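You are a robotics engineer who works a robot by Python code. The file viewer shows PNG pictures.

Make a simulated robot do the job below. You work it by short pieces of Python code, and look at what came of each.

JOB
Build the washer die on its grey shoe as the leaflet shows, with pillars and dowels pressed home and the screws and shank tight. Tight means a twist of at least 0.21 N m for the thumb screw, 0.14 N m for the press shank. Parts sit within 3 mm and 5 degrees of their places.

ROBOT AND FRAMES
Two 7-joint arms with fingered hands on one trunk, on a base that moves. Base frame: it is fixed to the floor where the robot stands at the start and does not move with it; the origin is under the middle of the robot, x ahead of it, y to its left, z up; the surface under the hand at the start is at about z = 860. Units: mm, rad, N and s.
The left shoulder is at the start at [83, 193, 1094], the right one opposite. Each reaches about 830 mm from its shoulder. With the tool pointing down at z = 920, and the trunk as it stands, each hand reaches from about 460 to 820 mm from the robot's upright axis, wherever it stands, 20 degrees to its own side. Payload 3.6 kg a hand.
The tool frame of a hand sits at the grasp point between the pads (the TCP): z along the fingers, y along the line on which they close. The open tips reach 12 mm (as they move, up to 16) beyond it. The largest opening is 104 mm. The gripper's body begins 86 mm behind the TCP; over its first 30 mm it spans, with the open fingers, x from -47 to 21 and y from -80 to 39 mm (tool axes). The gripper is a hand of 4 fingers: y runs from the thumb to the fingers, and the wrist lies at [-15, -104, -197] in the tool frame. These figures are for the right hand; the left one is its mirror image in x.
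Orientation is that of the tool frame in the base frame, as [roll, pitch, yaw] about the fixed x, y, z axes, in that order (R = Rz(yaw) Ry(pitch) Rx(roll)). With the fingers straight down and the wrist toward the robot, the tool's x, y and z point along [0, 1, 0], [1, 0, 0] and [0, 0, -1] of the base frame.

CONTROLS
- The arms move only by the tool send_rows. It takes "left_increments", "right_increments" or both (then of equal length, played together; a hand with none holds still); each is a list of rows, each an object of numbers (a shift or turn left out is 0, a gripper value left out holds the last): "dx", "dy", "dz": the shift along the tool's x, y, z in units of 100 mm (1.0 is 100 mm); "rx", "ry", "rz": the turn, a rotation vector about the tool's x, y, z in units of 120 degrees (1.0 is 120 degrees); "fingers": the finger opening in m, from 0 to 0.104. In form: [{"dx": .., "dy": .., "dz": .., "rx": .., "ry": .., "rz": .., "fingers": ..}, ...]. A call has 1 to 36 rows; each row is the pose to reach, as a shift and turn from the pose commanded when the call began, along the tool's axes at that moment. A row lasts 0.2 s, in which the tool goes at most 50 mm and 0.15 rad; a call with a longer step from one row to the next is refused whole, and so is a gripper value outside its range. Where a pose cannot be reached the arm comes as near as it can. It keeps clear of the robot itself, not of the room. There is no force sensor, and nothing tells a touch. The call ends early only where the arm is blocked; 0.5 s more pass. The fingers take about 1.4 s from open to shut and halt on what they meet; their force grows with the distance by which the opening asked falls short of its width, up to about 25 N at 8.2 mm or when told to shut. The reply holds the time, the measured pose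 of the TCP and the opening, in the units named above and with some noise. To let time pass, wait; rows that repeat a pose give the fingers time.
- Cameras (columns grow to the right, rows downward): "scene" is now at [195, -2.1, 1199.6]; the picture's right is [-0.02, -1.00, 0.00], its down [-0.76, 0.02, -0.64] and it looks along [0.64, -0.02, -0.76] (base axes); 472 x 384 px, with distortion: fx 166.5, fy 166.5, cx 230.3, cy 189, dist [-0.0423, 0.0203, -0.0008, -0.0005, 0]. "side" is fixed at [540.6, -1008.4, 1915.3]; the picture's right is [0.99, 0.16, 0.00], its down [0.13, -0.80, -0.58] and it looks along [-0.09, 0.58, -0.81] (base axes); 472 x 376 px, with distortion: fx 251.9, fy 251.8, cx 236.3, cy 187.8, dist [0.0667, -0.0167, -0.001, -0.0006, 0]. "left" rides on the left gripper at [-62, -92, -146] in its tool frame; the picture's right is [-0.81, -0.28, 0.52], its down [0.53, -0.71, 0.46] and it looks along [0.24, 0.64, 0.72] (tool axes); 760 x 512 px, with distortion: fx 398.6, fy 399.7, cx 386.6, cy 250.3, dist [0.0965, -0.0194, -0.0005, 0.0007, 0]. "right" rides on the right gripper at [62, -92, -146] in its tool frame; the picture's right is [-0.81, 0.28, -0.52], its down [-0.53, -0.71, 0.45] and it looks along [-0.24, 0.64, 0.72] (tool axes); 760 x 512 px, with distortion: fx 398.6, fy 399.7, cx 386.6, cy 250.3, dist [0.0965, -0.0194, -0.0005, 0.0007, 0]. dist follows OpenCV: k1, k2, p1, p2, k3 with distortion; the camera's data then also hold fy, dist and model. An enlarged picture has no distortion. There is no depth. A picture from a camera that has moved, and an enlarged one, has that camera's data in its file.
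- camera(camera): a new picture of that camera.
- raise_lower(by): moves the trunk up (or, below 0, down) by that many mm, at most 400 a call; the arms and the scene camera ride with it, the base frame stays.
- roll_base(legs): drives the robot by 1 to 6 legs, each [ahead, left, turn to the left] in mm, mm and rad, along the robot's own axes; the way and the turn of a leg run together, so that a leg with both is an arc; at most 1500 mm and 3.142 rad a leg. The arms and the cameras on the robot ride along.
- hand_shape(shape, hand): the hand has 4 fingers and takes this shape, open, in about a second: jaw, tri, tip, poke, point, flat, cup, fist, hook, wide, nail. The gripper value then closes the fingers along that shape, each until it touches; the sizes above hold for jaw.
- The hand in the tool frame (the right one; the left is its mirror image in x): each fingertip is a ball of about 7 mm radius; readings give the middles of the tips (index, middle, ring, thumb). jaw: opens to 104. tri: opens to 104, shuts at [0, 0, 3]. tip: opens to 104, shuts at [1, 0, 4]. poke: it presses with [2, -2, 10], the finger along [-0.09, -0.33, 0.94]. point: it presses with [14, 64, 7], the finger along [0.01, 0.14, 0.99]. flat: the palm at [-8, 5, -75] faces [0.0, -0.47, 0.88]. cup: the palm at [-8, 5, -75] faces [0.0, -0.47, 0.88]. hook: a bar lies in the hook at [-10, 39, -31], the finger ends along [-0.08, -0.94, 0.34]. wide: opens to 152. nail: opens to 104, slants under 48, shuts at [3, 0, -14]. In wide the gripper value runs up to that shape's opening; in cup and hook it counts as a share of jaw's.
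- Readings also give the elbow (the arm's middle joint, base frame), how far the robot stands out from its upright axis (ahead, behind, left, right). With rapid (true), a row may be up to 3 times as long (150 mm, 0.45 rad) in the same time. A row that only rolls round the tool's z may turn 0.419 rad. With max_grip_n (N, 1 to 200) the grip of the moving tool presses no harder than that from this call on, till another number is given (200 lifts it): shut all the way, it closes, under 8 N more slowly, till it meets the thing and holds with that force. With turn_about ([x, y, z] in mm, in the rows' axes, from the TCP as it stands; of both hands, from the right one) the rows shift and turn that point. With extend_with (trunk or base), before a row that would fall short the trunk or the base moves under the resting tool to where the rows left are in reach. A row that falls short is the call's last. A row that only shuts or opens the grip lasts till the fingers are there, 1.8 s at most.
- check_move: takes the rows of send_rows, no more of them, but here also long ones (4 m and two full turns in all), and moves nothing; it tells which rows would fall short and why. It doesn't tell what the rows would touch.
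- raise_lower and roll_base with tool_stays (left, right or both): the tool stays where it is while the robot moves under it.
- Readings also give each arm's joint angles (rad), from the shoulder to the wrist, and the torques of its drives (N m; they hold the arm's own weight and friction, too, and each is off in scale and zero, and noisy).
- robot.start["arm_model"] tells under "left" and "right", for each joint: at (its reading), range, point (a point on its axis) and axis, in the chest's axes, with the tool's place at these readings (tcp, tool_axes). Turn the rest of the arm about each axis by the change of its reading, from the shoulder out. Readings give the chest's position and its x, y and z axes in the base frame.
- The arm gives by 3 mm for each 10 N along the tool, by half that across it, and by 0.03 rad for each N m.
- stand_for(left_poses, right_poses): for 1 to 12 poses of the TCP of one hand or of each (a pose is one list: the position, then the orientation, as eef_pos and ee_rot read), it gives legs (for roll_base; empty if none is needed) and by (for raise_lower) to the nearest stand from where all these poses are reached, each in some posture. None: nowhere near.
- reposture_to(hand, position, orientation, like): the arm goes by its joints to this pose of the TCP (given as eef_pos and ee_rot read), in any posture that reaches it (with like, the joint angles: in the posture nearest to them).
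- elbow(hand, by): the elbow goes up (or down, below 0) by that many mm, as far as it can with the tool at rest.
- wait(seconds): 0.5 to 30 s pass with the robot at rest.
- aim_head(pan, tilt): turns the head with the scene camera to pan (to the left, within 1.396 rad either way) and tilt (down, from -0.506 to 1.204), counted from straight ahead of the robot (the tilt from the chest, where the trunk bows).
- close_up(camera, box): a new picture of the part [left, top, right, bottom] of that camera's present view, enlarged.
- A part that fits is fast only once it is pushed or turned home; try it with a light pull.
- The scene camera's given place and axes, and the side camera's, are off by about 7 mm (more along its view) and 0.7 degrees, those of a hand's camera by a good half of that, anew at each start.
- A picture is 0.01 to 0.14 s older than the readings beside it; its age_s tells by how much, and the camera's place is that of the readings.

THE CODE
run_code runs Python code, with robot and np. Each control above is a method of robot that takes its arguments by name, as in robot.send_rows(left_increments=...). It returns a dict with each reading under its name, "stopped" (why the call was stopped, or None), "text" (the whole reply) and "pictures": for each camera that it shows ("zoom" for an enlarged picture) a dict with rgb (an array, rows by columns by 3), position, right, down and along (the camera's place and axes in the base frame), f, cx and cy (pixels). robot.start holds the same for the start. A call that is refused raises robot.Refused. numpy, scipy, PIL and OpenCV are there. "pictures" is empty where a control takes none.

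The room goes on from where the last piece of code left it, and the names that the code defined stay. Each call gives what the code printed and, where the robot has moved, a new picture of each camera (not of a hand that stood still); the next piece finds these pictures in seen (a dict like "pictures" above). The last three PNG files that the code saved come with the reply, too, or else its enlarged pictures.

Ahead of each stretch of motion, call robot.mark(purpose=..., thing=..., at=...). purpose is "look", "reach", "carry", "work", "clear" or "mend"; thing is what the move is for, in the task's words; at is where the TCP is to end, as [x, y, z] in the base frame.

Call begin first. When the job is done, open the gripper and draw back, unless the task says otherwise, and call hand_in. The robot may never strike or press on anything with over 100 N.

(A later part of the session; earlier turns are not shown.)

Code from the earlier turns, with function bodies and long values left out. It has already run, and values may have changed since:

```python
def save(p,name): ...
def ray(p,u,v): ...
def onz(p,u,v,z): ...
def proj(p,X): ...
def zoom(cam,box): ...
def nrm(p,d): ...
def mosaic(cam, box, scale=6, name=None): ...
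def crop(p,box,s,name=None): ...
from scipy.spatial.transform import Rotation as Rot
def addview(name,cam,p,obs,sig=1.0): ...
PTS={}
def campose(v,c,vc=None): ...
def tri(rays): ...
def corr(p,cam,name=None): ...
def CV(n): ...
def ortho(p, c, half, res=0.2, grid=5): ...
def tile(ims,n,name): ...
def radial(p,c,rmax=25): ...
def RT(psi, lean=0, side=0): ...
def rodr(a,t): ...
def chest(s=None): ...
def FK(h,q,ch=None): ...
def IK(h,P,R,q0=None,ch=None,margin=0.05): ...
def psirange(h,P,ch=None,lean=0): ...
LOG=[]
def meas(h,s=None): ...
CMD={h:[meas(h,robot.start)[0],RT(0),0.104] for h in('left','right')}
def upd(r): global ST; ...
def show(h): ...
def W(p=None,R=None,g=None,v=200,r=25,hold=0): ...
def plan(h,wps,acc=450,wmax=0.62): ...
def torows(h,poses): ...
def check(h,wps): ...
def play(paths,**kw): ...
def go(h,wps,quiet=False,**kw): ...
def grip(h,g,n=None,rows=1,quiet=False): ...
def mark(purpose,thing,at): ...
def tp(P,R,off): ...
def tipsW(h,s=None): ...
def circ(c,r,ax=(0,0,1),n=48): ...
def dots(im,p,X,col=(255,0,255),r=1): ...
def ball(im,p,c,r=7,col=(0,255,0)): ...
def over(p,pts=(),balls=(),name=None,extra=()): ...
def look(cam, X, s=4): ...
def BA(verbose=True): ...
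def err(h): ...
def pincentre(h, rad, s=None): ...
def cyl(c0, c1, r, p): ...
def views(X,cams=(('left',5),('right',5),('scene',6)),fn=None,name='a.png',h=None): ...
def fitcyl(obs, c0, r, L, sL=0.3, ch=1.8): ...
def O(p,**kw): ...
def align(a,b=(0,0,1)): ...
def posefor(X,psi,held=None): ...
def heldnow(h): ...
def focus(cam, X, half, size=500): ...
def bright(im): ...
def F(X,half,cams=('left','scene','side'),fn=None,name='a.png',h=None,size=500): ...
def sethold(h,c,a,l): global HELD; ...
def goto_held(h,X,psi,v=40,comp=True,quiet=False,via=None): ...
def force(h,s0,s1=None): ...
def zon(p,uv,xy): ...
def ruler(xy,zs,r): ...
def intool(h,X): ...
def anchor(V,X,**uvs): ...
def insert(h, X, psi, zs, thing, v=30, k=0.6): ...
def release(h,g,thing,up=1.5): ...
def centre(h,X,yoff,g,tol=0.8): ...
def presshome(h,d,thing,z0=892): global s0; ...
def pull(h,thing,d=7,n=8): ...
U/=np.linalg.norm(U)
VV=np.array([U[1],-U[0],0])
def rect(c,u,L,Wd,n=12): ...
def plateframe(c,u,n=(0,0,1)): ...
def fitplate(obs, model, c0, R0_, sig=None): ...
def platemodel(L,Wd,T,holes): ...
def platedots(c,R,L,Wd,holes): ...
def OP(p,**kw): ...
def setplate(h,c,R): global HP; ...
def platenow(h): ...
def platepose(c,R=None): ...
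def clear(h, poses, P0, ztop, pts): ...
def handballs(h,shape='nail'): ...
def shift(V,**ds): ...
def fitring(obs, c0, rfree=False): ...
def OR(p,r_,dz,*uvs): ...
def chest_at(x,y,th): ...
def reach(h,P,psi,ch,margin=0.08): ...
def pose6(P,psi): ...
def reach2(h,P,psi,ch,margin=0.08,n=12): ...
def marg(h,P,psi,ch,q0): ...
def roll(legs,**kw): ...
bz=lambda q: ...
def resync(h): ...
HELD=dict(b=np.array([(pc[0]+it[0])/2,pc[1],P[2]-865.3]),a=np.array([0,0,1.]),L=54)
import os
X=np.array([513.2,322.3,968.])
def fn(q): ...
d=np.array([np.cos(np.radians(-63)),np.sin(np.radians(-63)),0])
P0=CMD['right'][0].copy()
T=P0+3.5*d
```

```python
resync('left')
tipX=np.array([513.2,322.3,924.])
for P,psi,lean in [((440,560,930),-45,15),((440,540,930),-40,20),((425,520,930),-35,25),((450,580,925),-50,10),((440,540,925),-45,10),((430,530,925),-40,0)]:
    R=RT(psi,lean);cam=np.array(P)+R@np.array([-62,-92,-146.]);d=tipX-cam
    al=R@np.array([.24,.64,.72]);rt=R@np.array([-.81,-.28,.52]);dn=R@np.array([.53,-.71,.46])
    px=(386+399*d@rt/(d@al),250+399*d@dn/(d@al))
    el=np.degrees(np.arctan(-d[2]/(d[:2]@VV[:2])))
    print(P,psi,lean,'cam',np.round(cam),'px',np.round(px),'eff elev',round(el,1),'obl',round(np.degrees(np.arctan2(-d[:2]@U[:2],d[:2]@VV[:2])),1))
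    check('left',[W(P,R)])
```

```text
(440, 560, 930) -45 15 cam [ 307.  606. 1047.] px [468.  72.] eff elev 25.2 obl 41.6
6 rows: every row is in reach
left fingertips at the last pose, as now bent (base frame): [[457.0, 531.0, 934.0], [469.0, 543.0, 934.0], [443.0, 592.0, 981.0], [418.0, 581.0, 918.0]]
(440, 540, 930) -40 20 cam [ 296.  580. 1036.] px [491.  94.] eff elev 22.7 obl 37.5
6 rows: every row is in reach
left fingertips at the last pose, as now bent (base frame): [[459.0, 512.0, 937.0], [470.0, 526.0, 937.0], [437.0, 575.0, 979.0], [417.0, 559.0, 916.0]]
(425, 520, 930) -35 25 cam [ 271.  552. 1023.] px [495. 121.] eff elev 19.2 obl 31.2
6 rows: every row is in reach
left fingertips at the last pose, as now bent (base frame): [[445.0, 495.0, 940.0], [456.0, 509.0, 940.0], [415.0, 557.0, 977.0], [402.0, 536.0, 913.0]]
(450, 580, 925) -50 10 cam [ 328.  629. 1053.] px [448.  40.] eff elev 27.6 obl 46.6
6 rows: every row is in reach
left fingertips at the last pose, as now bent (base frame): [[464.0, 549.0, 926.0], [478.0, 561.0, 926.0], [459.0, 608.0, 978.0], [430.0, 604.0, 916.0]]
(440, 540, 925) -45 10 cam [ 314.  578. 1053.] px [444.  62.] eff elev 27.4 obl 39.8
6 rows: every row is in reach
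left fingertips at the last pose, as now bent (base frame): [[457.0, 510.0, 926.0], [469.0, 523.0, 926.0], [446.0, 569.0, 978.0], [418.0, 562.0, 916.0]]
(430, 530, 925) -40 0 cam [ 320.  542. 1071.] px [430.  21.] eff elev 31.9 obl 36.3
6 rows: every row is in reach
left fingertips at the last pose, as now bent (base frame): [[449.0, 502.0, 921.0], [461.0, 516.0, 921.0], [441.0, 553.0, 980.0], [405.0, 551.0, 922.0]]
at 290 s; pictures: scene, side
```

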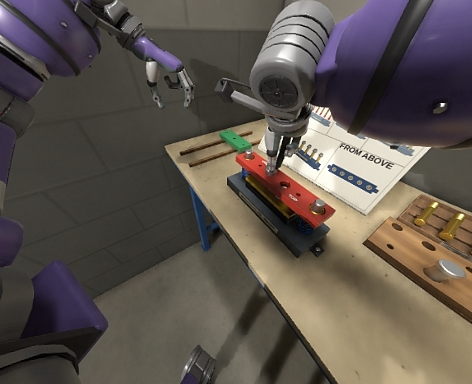

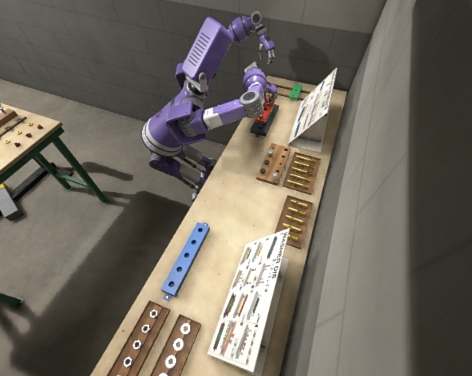

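```python
mark('mend','stepped punch',[440,540,935])
pl=plan('left',[W((440,540,935),RT(-40,20),v=150)])
pr=plan('right',[W((513.5,321,993),v=25,g=0.012,r=2),W((514,323.5,993),g=0.042,v=10)])
play({'left':pl,'right':pr});show('left');show('right')
out=F(np.array([513.2,322.3,935.]),50,('left',),name='a.png',size=1000)
```

```text
left t 291.7 pos [441.1 541.1 934.9] err [ 1.1  1.1 -0.1] roterr(deg) [0.05, 0.06, 0.13] w 49.0 stopped None
  tips [[-8.4, 31.8, 3.5], [9.3, 32.4, 4.0], [24.9, -6.3, -54.7], [0.0, -33.4, 3.1]] q [1.983, 1.651, -1.442, 1.765, 2.41, -0.89, -1.084] tq [6.04, 2.67, 7.18, 0.1, 0.69, 0.46, -0.12]
right t 291.7 pos [514.4 321.2 992.7] err [ 0.4 -2.3 -0.3] roterr(deg) [0.07, 0.17, 0.02] w 41.6 stopped None
  tips [[9.0, 28.0, 3.8], [-9.1, 28.1, 4.1], [-25.4, -7.2, -55.9], [-0.4, -28.7, 3.2]] q [2.482, 0.04, -1.613, 1.644, -1.883, 1.489, -1.595] tq [16.22, 2.06, 6.83, -2.04, -0.75, -0.12, 0.15]
at 292 s; pictures: scene, right, left, side, a.png
```

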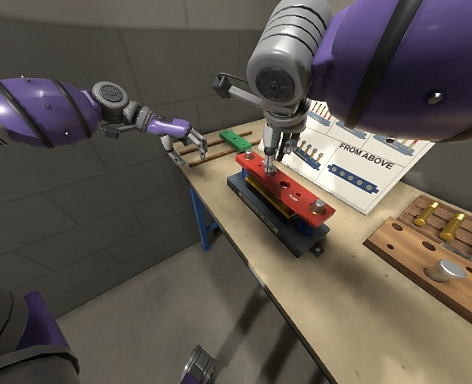

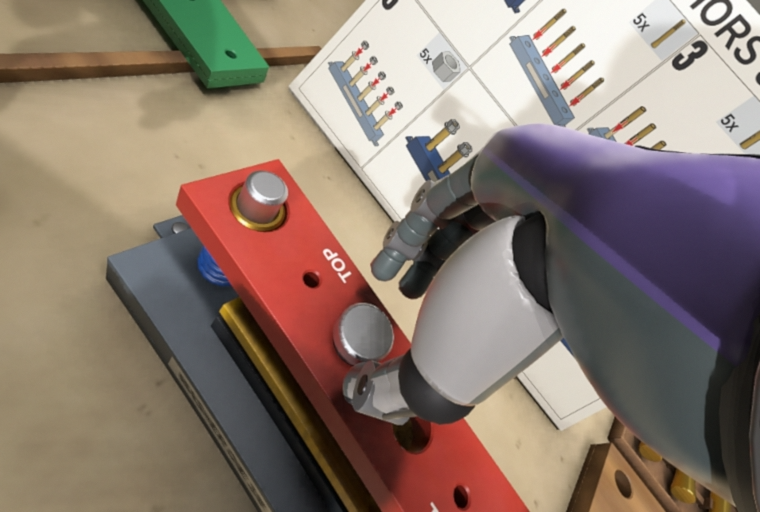

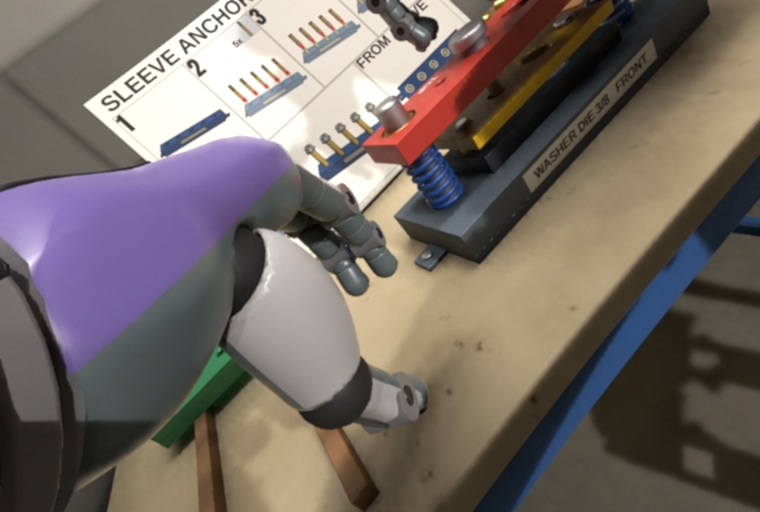

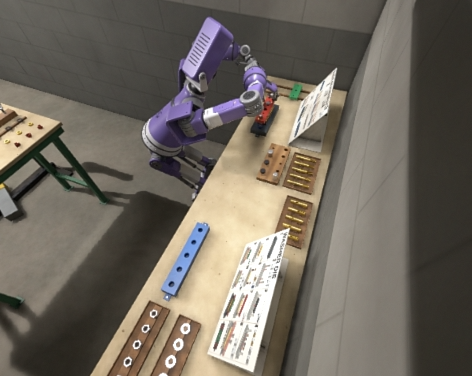

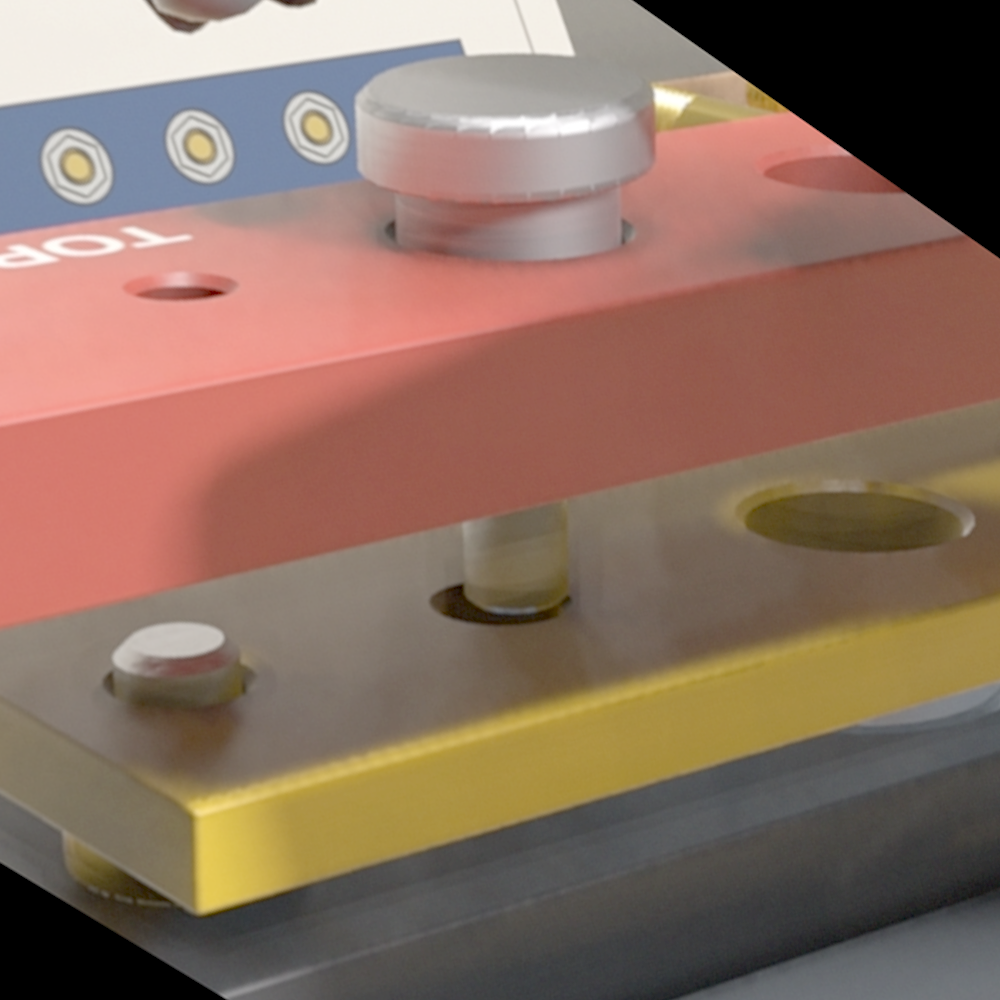

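```python
mark('mend','stepped punch',[512,320.7,977])
go('right',[W((511.9,322.5,977),v=40,g=0.038)])
grip('right',0.010,6)
print(pincentre('right',14))
out=F(np.array([513.2,322.3,948.]),45,('left','scene'),name='a.png',size=800)
```

```text
right t 292.4 pos [511.4 321.  976.8] err [-0.5 -1.5 -0.2] roterr(deg) [0.07, 0.17, 0.02] w 38.6 stopped None
  tips [[7.6, 26.7, 3.6], [-7.9, 26.4, 4.5], [-25.4, -7.2, -55.9], [0.0, -25.7, 2.6]] q [2.461, 0.044, -1.635, 1.67, -1.911, 1.477, -1.566] tq [16.3, 2.61, 7.41, -1.74, -0.77, -0.12, 0.19]
right t 293.5 pos [511.8 320.9 976.3] err [-0.1 -1.6 -0.7] roterr(deg) [0.1, 0.06, 0.02] w 24.8 stopped None
  tips [[8.9, 17.8, 5.0], [-9.1, 17.9, 2.7], [-24.1, -7.0, -59.7], [-0.1, -19.0, 2.7]] q [2.459, 0.044, -1.635, 1.67, -1.911, 1.475, -1.566] tq [16.01, 1.93, 7.17, -2.01, -0.43, -0.08, 0.1]
[-0.2  0.5 19.5]
at 294 s; pictures: scene, right, side, a.png
```

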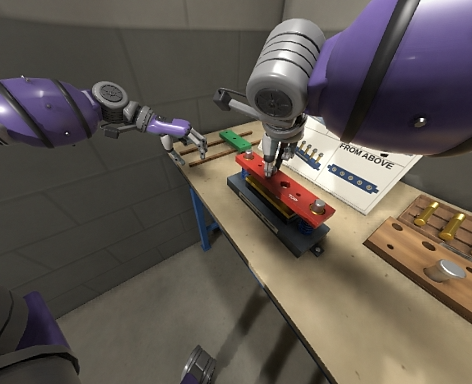

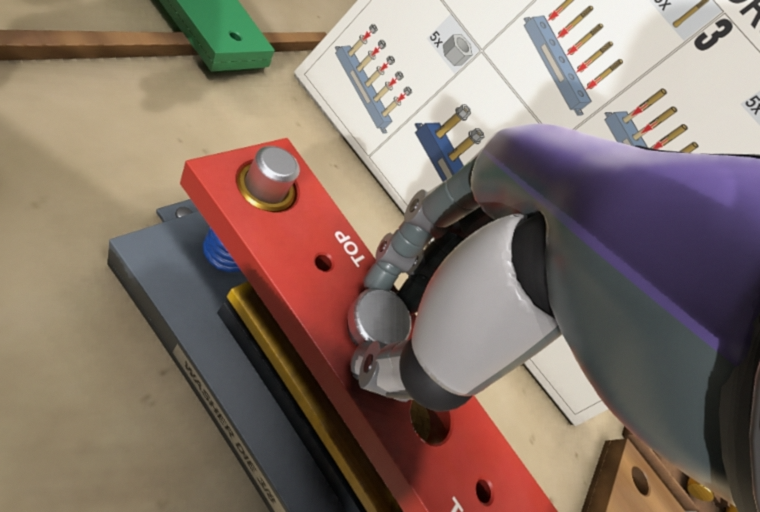

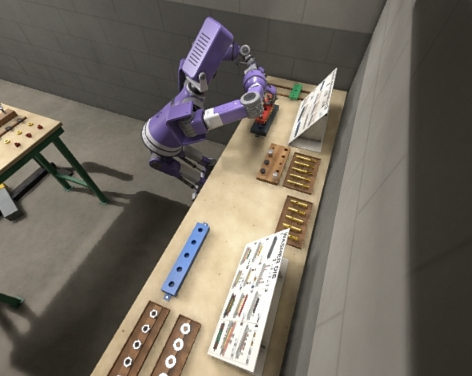

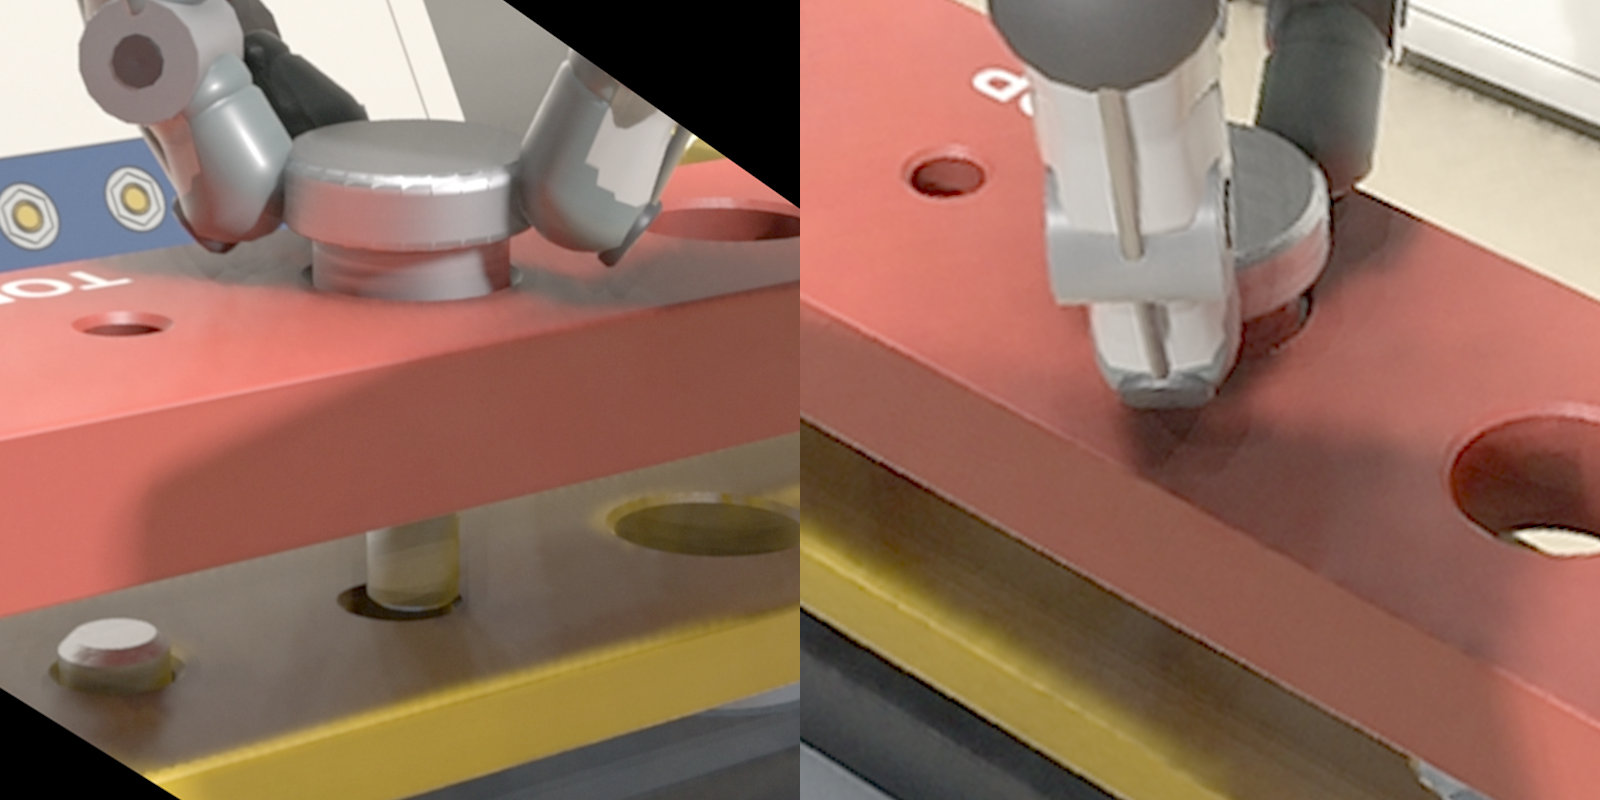

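```python
d=np.array([np.cos(np.radians(-125)),np.sin(np.radians(-125)),0])
Q=Rot.from_rotvec(np.cross([0,0,1],d)*np.radians(2.8)).as_matrix()
piv=np.array([513.2,322.3,950.]);P0,R0=CMD['right'][0].copy(),CMD['right'][1].copy()
P1=piv+Q@(P0-piv)+0.7*d+[0,0,1.2]
mark('mend','stepped punch',P1)
go('right',[W(P1,Q@R0,v=10)])
out=F(np.array([513.2,322.3,948.]),45,('left','scene'),name='a.png',size=800)
```

```text
right t 295.3 pos [510.6 319.1 978.2] err [-0.1 -1.7  0.1] roterr(deg) [-0.22, 0.29, 0.06] w 23.0 stopped None
  tips [[9.3, 19.5, 4.2], [-9.1, 17.9, 2.7], [-25.2, -5.6, -65.6], [-0.5, -19.1, 2.9]] q [2.459, 0.066, -1.639, 1.723, -1.95, 1.464, -1.515] tq [15.01, 1.93, 6.71, -1.48, -0.3, 0.04, 0.11]
at 295 s; pictures: scene, side, a.png
```

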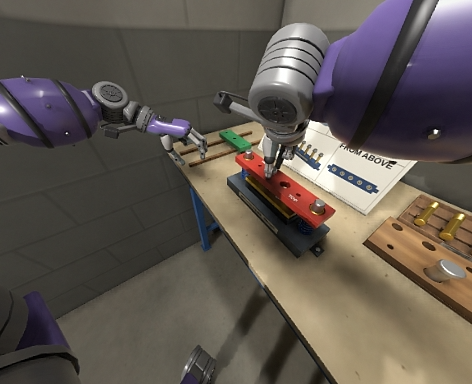

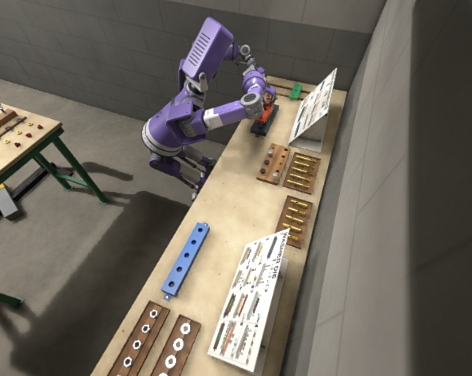

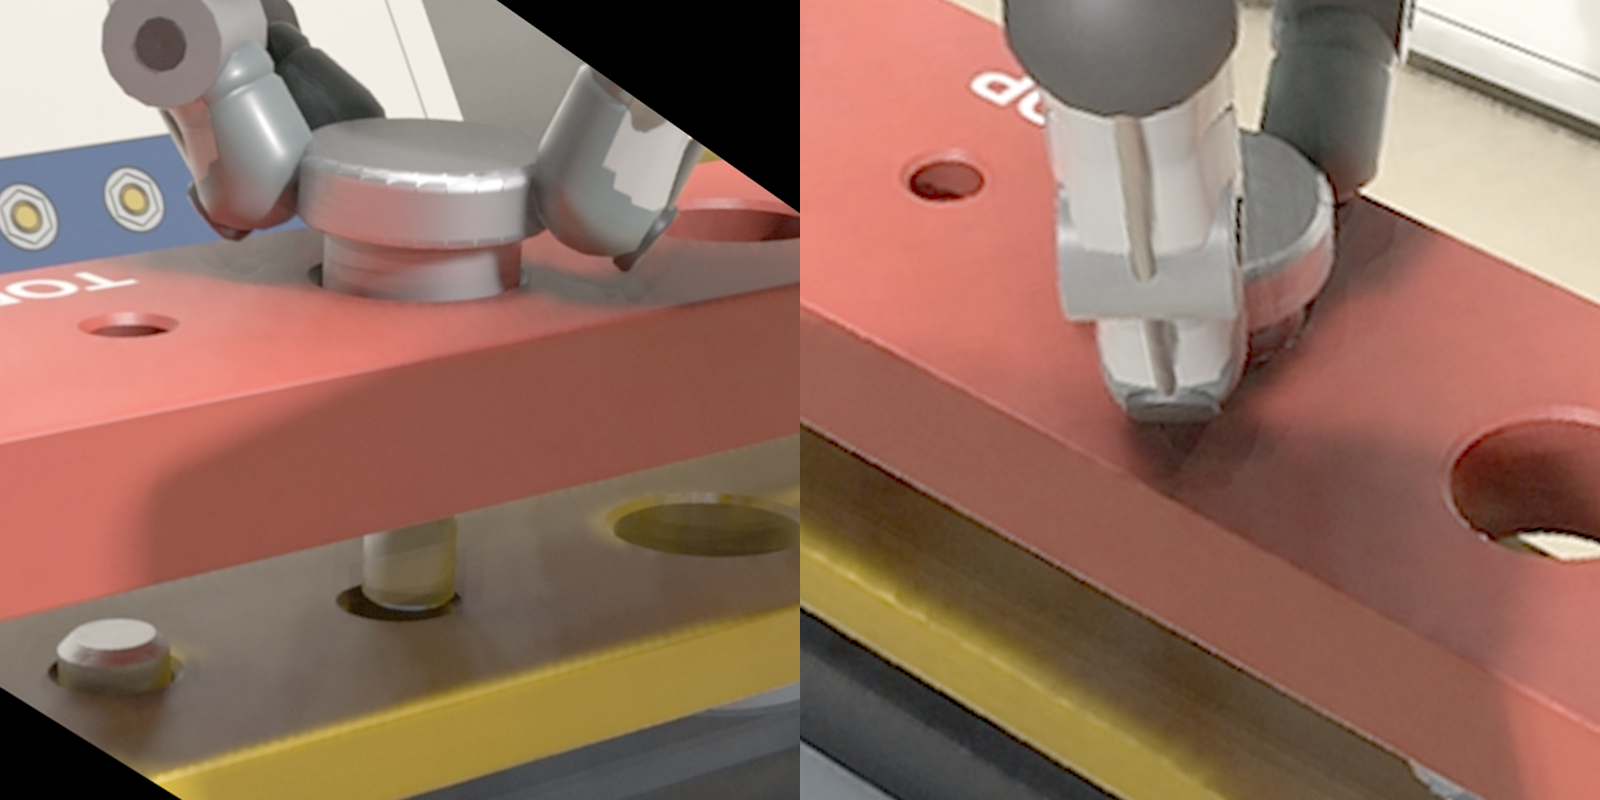

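```python
P0,R0=CMD['right'][0].copy(),CMD['right'][1].copy()
Q=Rot.from_rotvec(np.cross([0,0,1],d)*np.radians(0.8)).as_matrix()
P1=P0-1.3*d
mark('mend','stepped punch',P1-[0,0,4.5])
go('right',[W(P1,Q@R0,v=8,r=0.3),W(P1-[0,0,4.5],v=10)])
out=F(np.array([513.2,322.3,948.]),45,('left','scene'),name='a.png',size=800)
```

```text
right t 296.6 pos [510.6 321.2 976.4] err [-0.9 -0.7  2.8] roterr(deg) [-0.03, 0.03, 0.08] w 23.0 stopped None
  tips [[8.7, 18.9, 3.6], [-9.1, 17.9, 2.7], [-25.2, -5.6, -65.6], [-0.9, -19.7, 2.8]] q [2.456, 0.068, -1.644, 1.731, -1.972, 1.456, -1.497] tq [13.57, 1.25, 5.67, -1.63, -0.4, -0.07, 0.16]
at 297 s; pictures: scene, side, a.png
```

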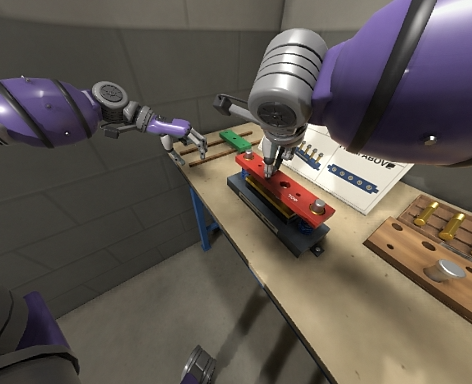

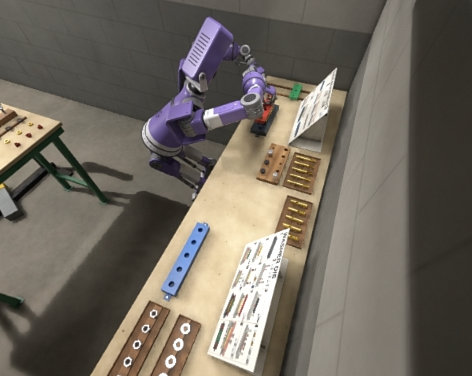

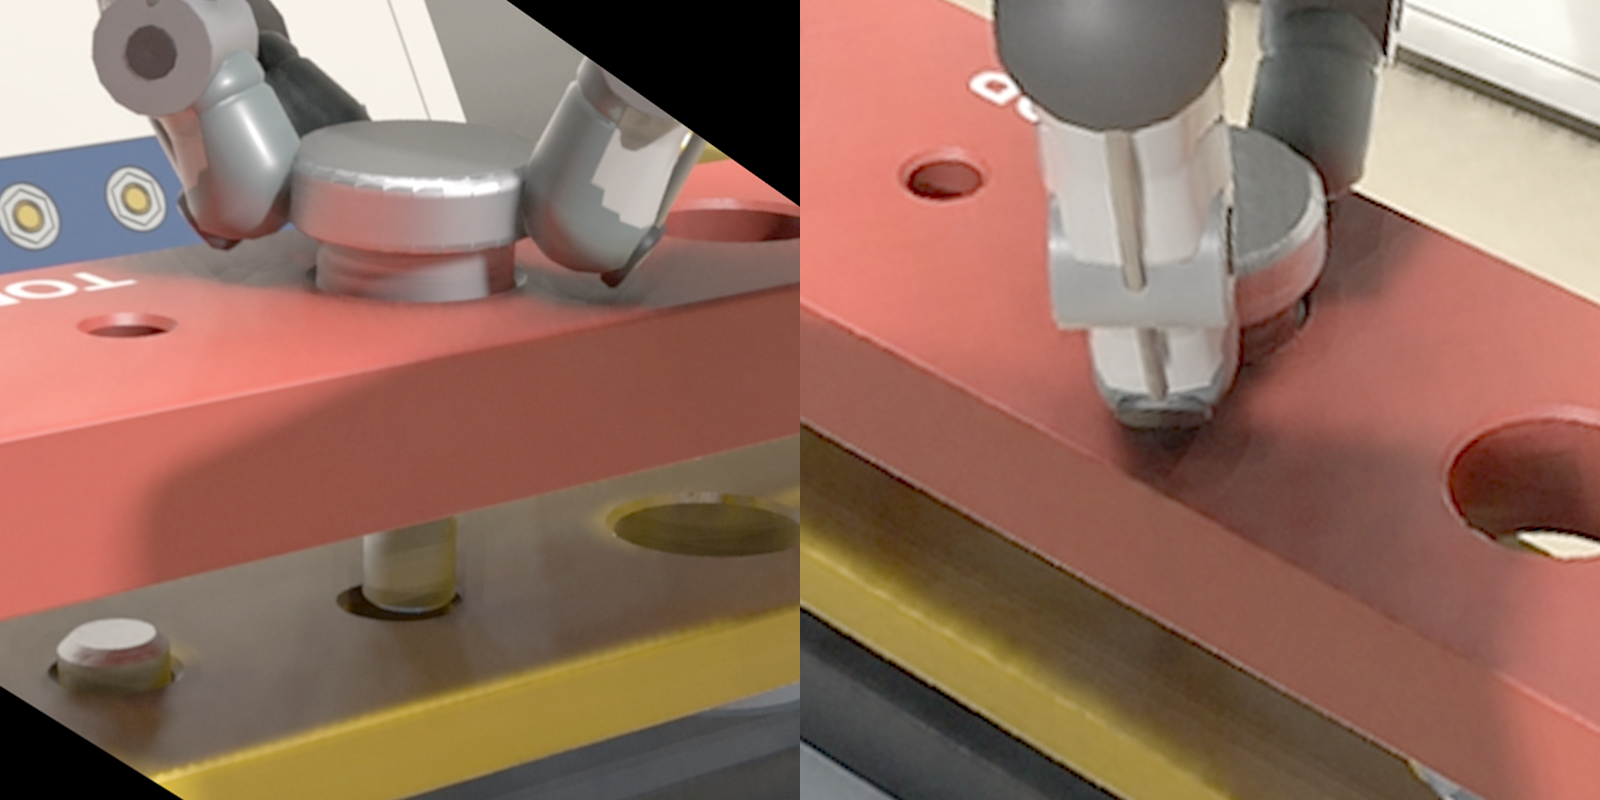

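```python
P0,R0=CMD['right'][0].copy(),CMD['right'][1].copy()
P1=P0.copy();P1[2]=980.5
dd=np.array([np.cos(np.radians(48)),np.sin(np.radians(48)),0])
mark('mend','stepped punch',P1+2.5*dd)
go('right',[W(P1,v=15,r=0.5),W(P1+2.5*dd,v=6)])
out=F(np.array([513.2,322.3,948.]),45,('left','scene'),name='a.png',size=900)
```

```text
right t 297.9 pos [511.  322.1 979.7] err [-2.2 -1.7 -0.8] roterr(deg) [-0.24, 0.15, 0.03] w 20.5 stopped None
  tips [[8.7, 18.9, 3.6], [-9.1, 17.9, 2.7], [-25.2, -5.6, -65.6], [0.4, -19.9, 2.9]] q [2.461, 0.063, -1.637, 1.719, -1.962, 1.461, -1.508] tq [16.96, 1.55, 7.68, -2.52, -1.14, -0.42, 0.23]
at 298 s; pictures: scene, right, side, a.png
```

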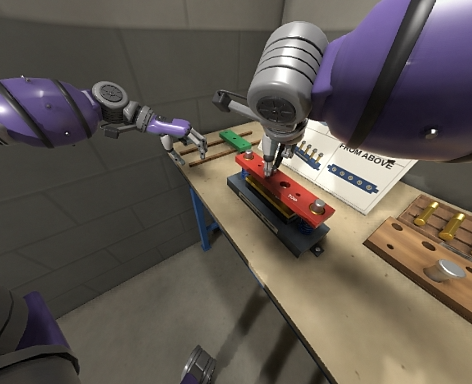

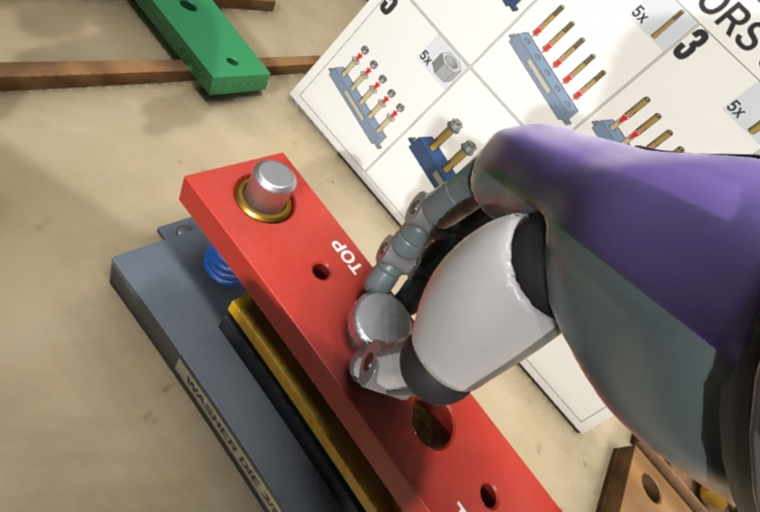

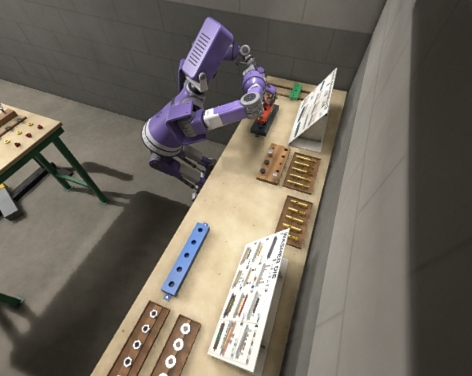

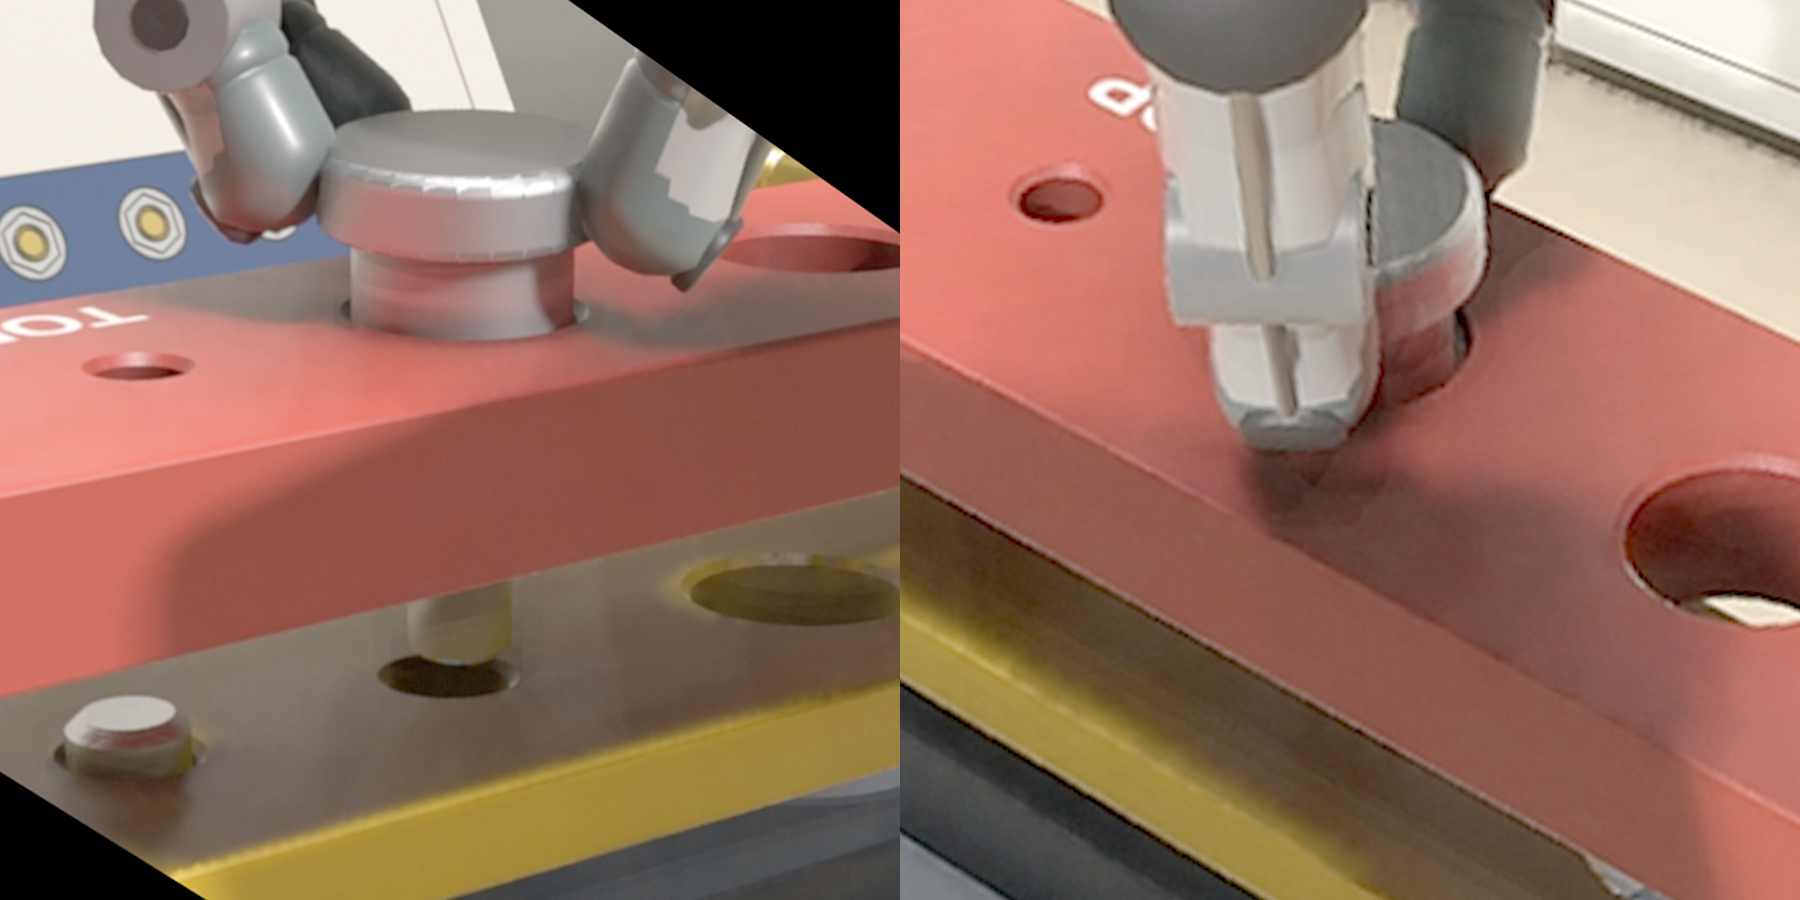

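```python
P0,R0=CMD['right'][0].copy(),CMD['right'][1].copy()
Q=Rot.from_rotvec(np.cross([0,0,1],-dd)*np.radians(2.5)).as_matrix()
piv=np.array([513.2,322.3,962.]);P1=piv+Q@(P0-piv)
mark('mend','stepped punch',P1)
go('right',[W(P1,Q@R0,v=10)],max_grip_n=10)
out=F(np.array([513.2,322.3,948.]),45,('left','scene'),name='a.png',size=900)
```

```text
right t 299.8 pos [512.  320.7 979.6] err [-0.6 -2.5 -0.9] roterr(deg) [-0.26, 0.06, 0.04] w 20.4 stopped None
  tips [[9.5, 17.9, 4.1], [-8.2, 16.7, 3.7], [-25.2, -5.6, -65.6], [-0.3, -19.1, 2.9]] q [2.459, 0.082, -1.644, 1.765, -2.007, 1.449, -1.463] tq [16.02, 2.09, 7.02, -2.17, -1.27, -0.08, 0.21]
at 300 s; pictures: scene, side, a.png
```

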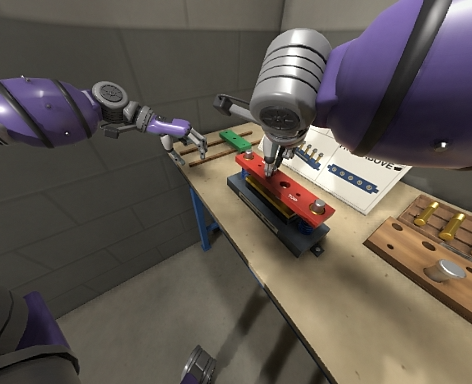

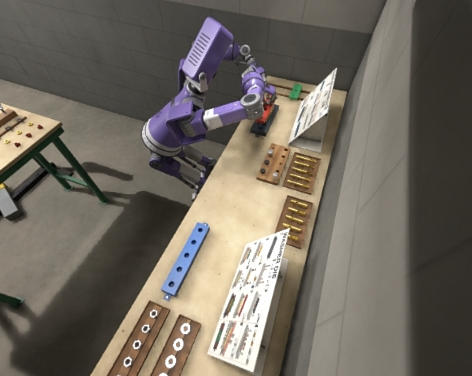

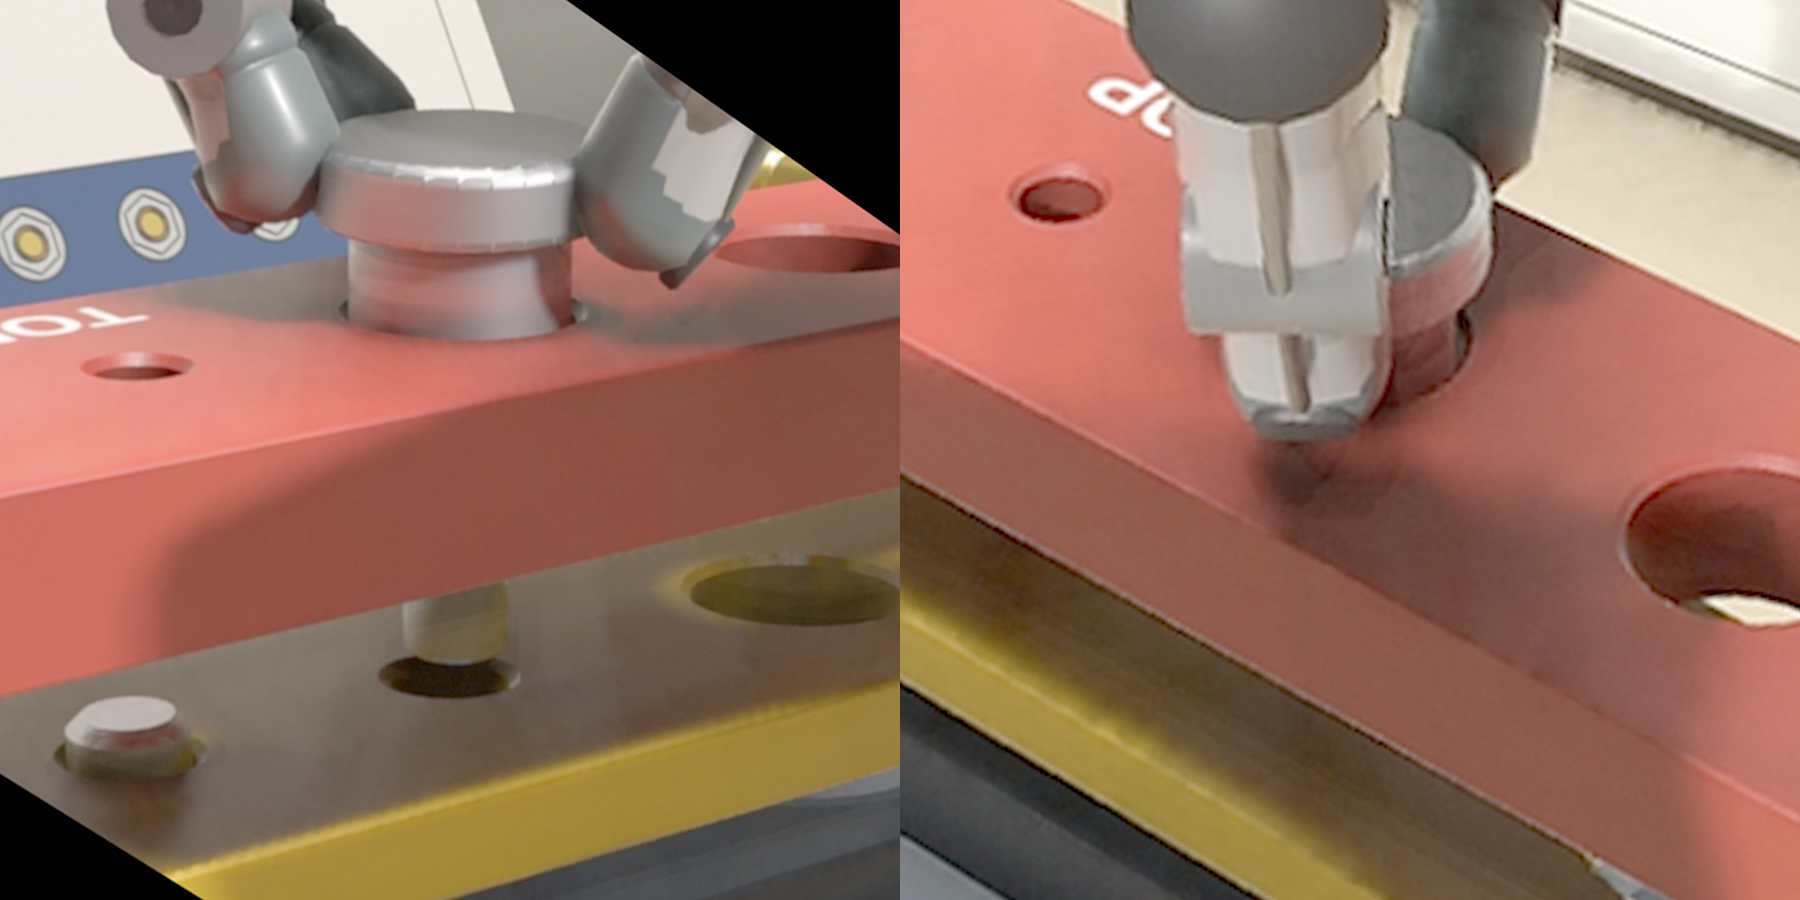

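```python
P0,R0=CMD['right'][0].copy(),CMD['right'][1].copy()
P1=P0+0.8*dd
mark('mend','stepped punch',P1-[0,0,6.5])
go('right',[W(P1,v=8,r=0.3),W(P1-[0,0,6.5],v=10)])
out=F(np.array([513.2,322.3,948.]),45,('left','scene'),name='a.png',size=900)
```

```text
right t 300.8 pos [511.3 319.6 974.4] err [-1.9 -4.2  0.4] roterr(deg) [-0.26, 0.06, 0.04] w 19.6 stopped None
  tips [[9.3, 16.2, 3.3], [-9.0, 16.0, 3.1], [-25.2, -5.6, -65.6], [0.2, -17.2, 3.7]] q [2.452, 0.079, -1.651, 1.766, -2.018, 1.445, -1.456] tq [15.05, 1.46, 6.96, -1.27, -0.49, -0.3, 0.18]
at 301 s; pictures: scene, right, side, a.png
```

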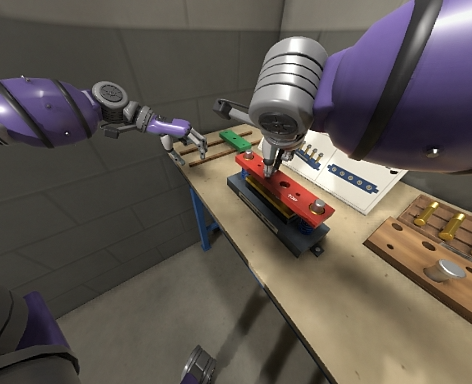

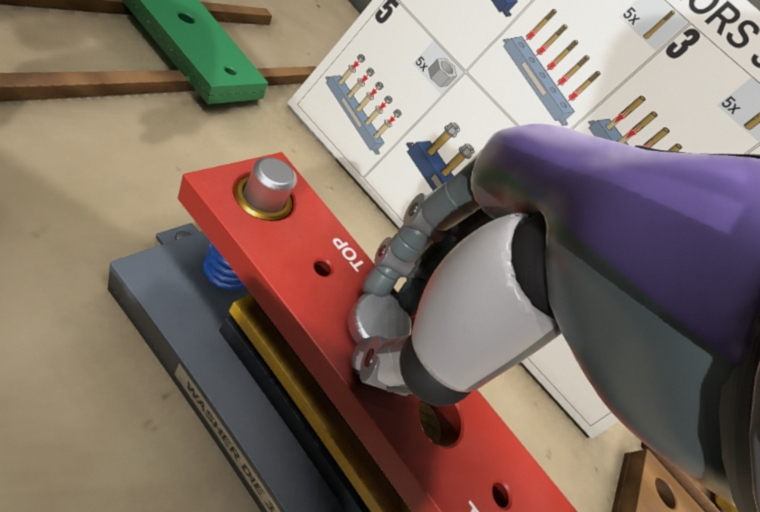

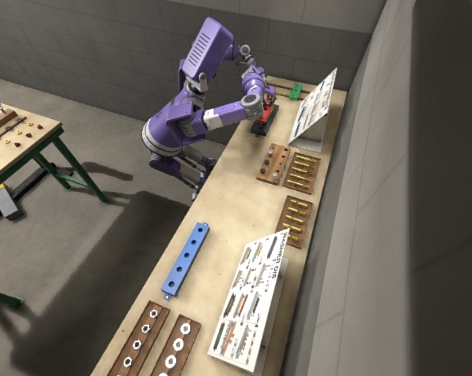

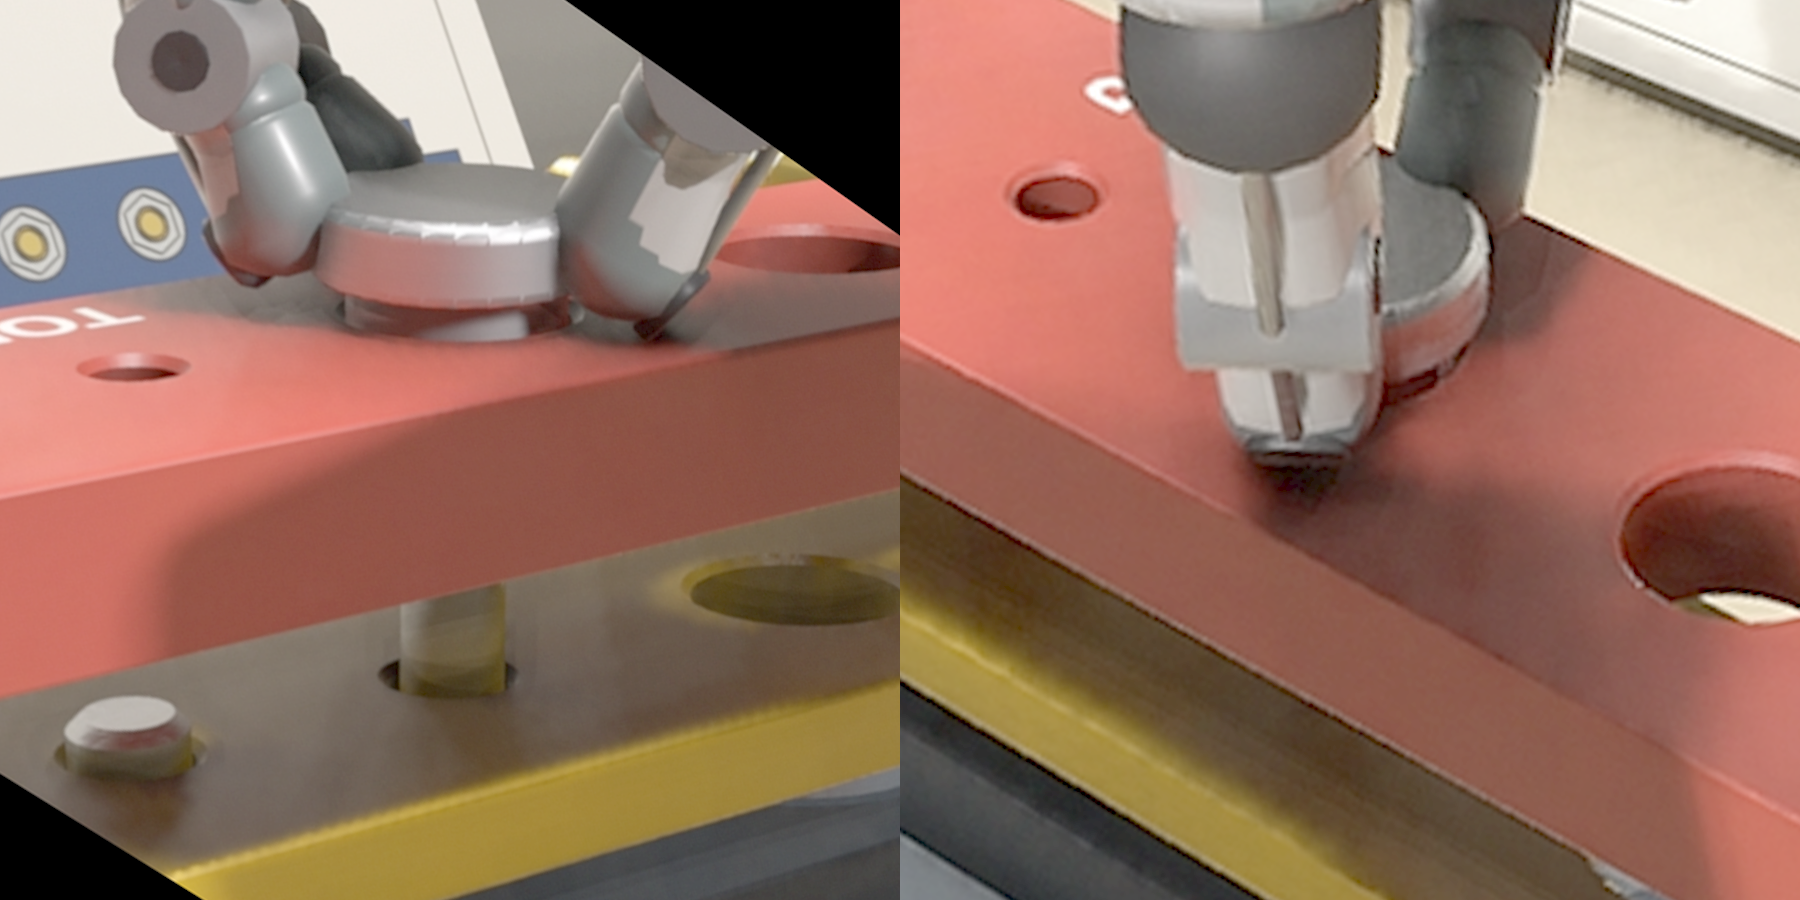

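```python
Pm=release('right',0.042,'stepped punch',up=2);show('right')
out=F(np.array([513.2,322.3,948.]),45,('left','scene'),name='a.png',size=800)
q=F(PTS['pu2']-[0,0,10],45,('scene','side'),name='b.png',size=500,fn=lambda q:[circ(PTS['pu2'],13)])
```

```text
right t 301.7 pos [511.  315.9 977.1] err [-0.3 -3.7  0.7] roterr(deg) [-0.26, 0.06, 0.04] w 27.6 stopped None
  tips [[8.6, 21.5, 3.7], [-8.1, 20.6, 4.0], [-24.6, -4.6, -64.8], [0.4, -22.1, 3.1]] q [2.456, 0.093, -1.649, 1.789, -2.016, 1.45, -1.449] tq [15.98, 1.96, 6.73, -1.93, -0.77, -0.04, 0.08]
at 302 s; pictures: scene, right, side, a.png, b.png
```

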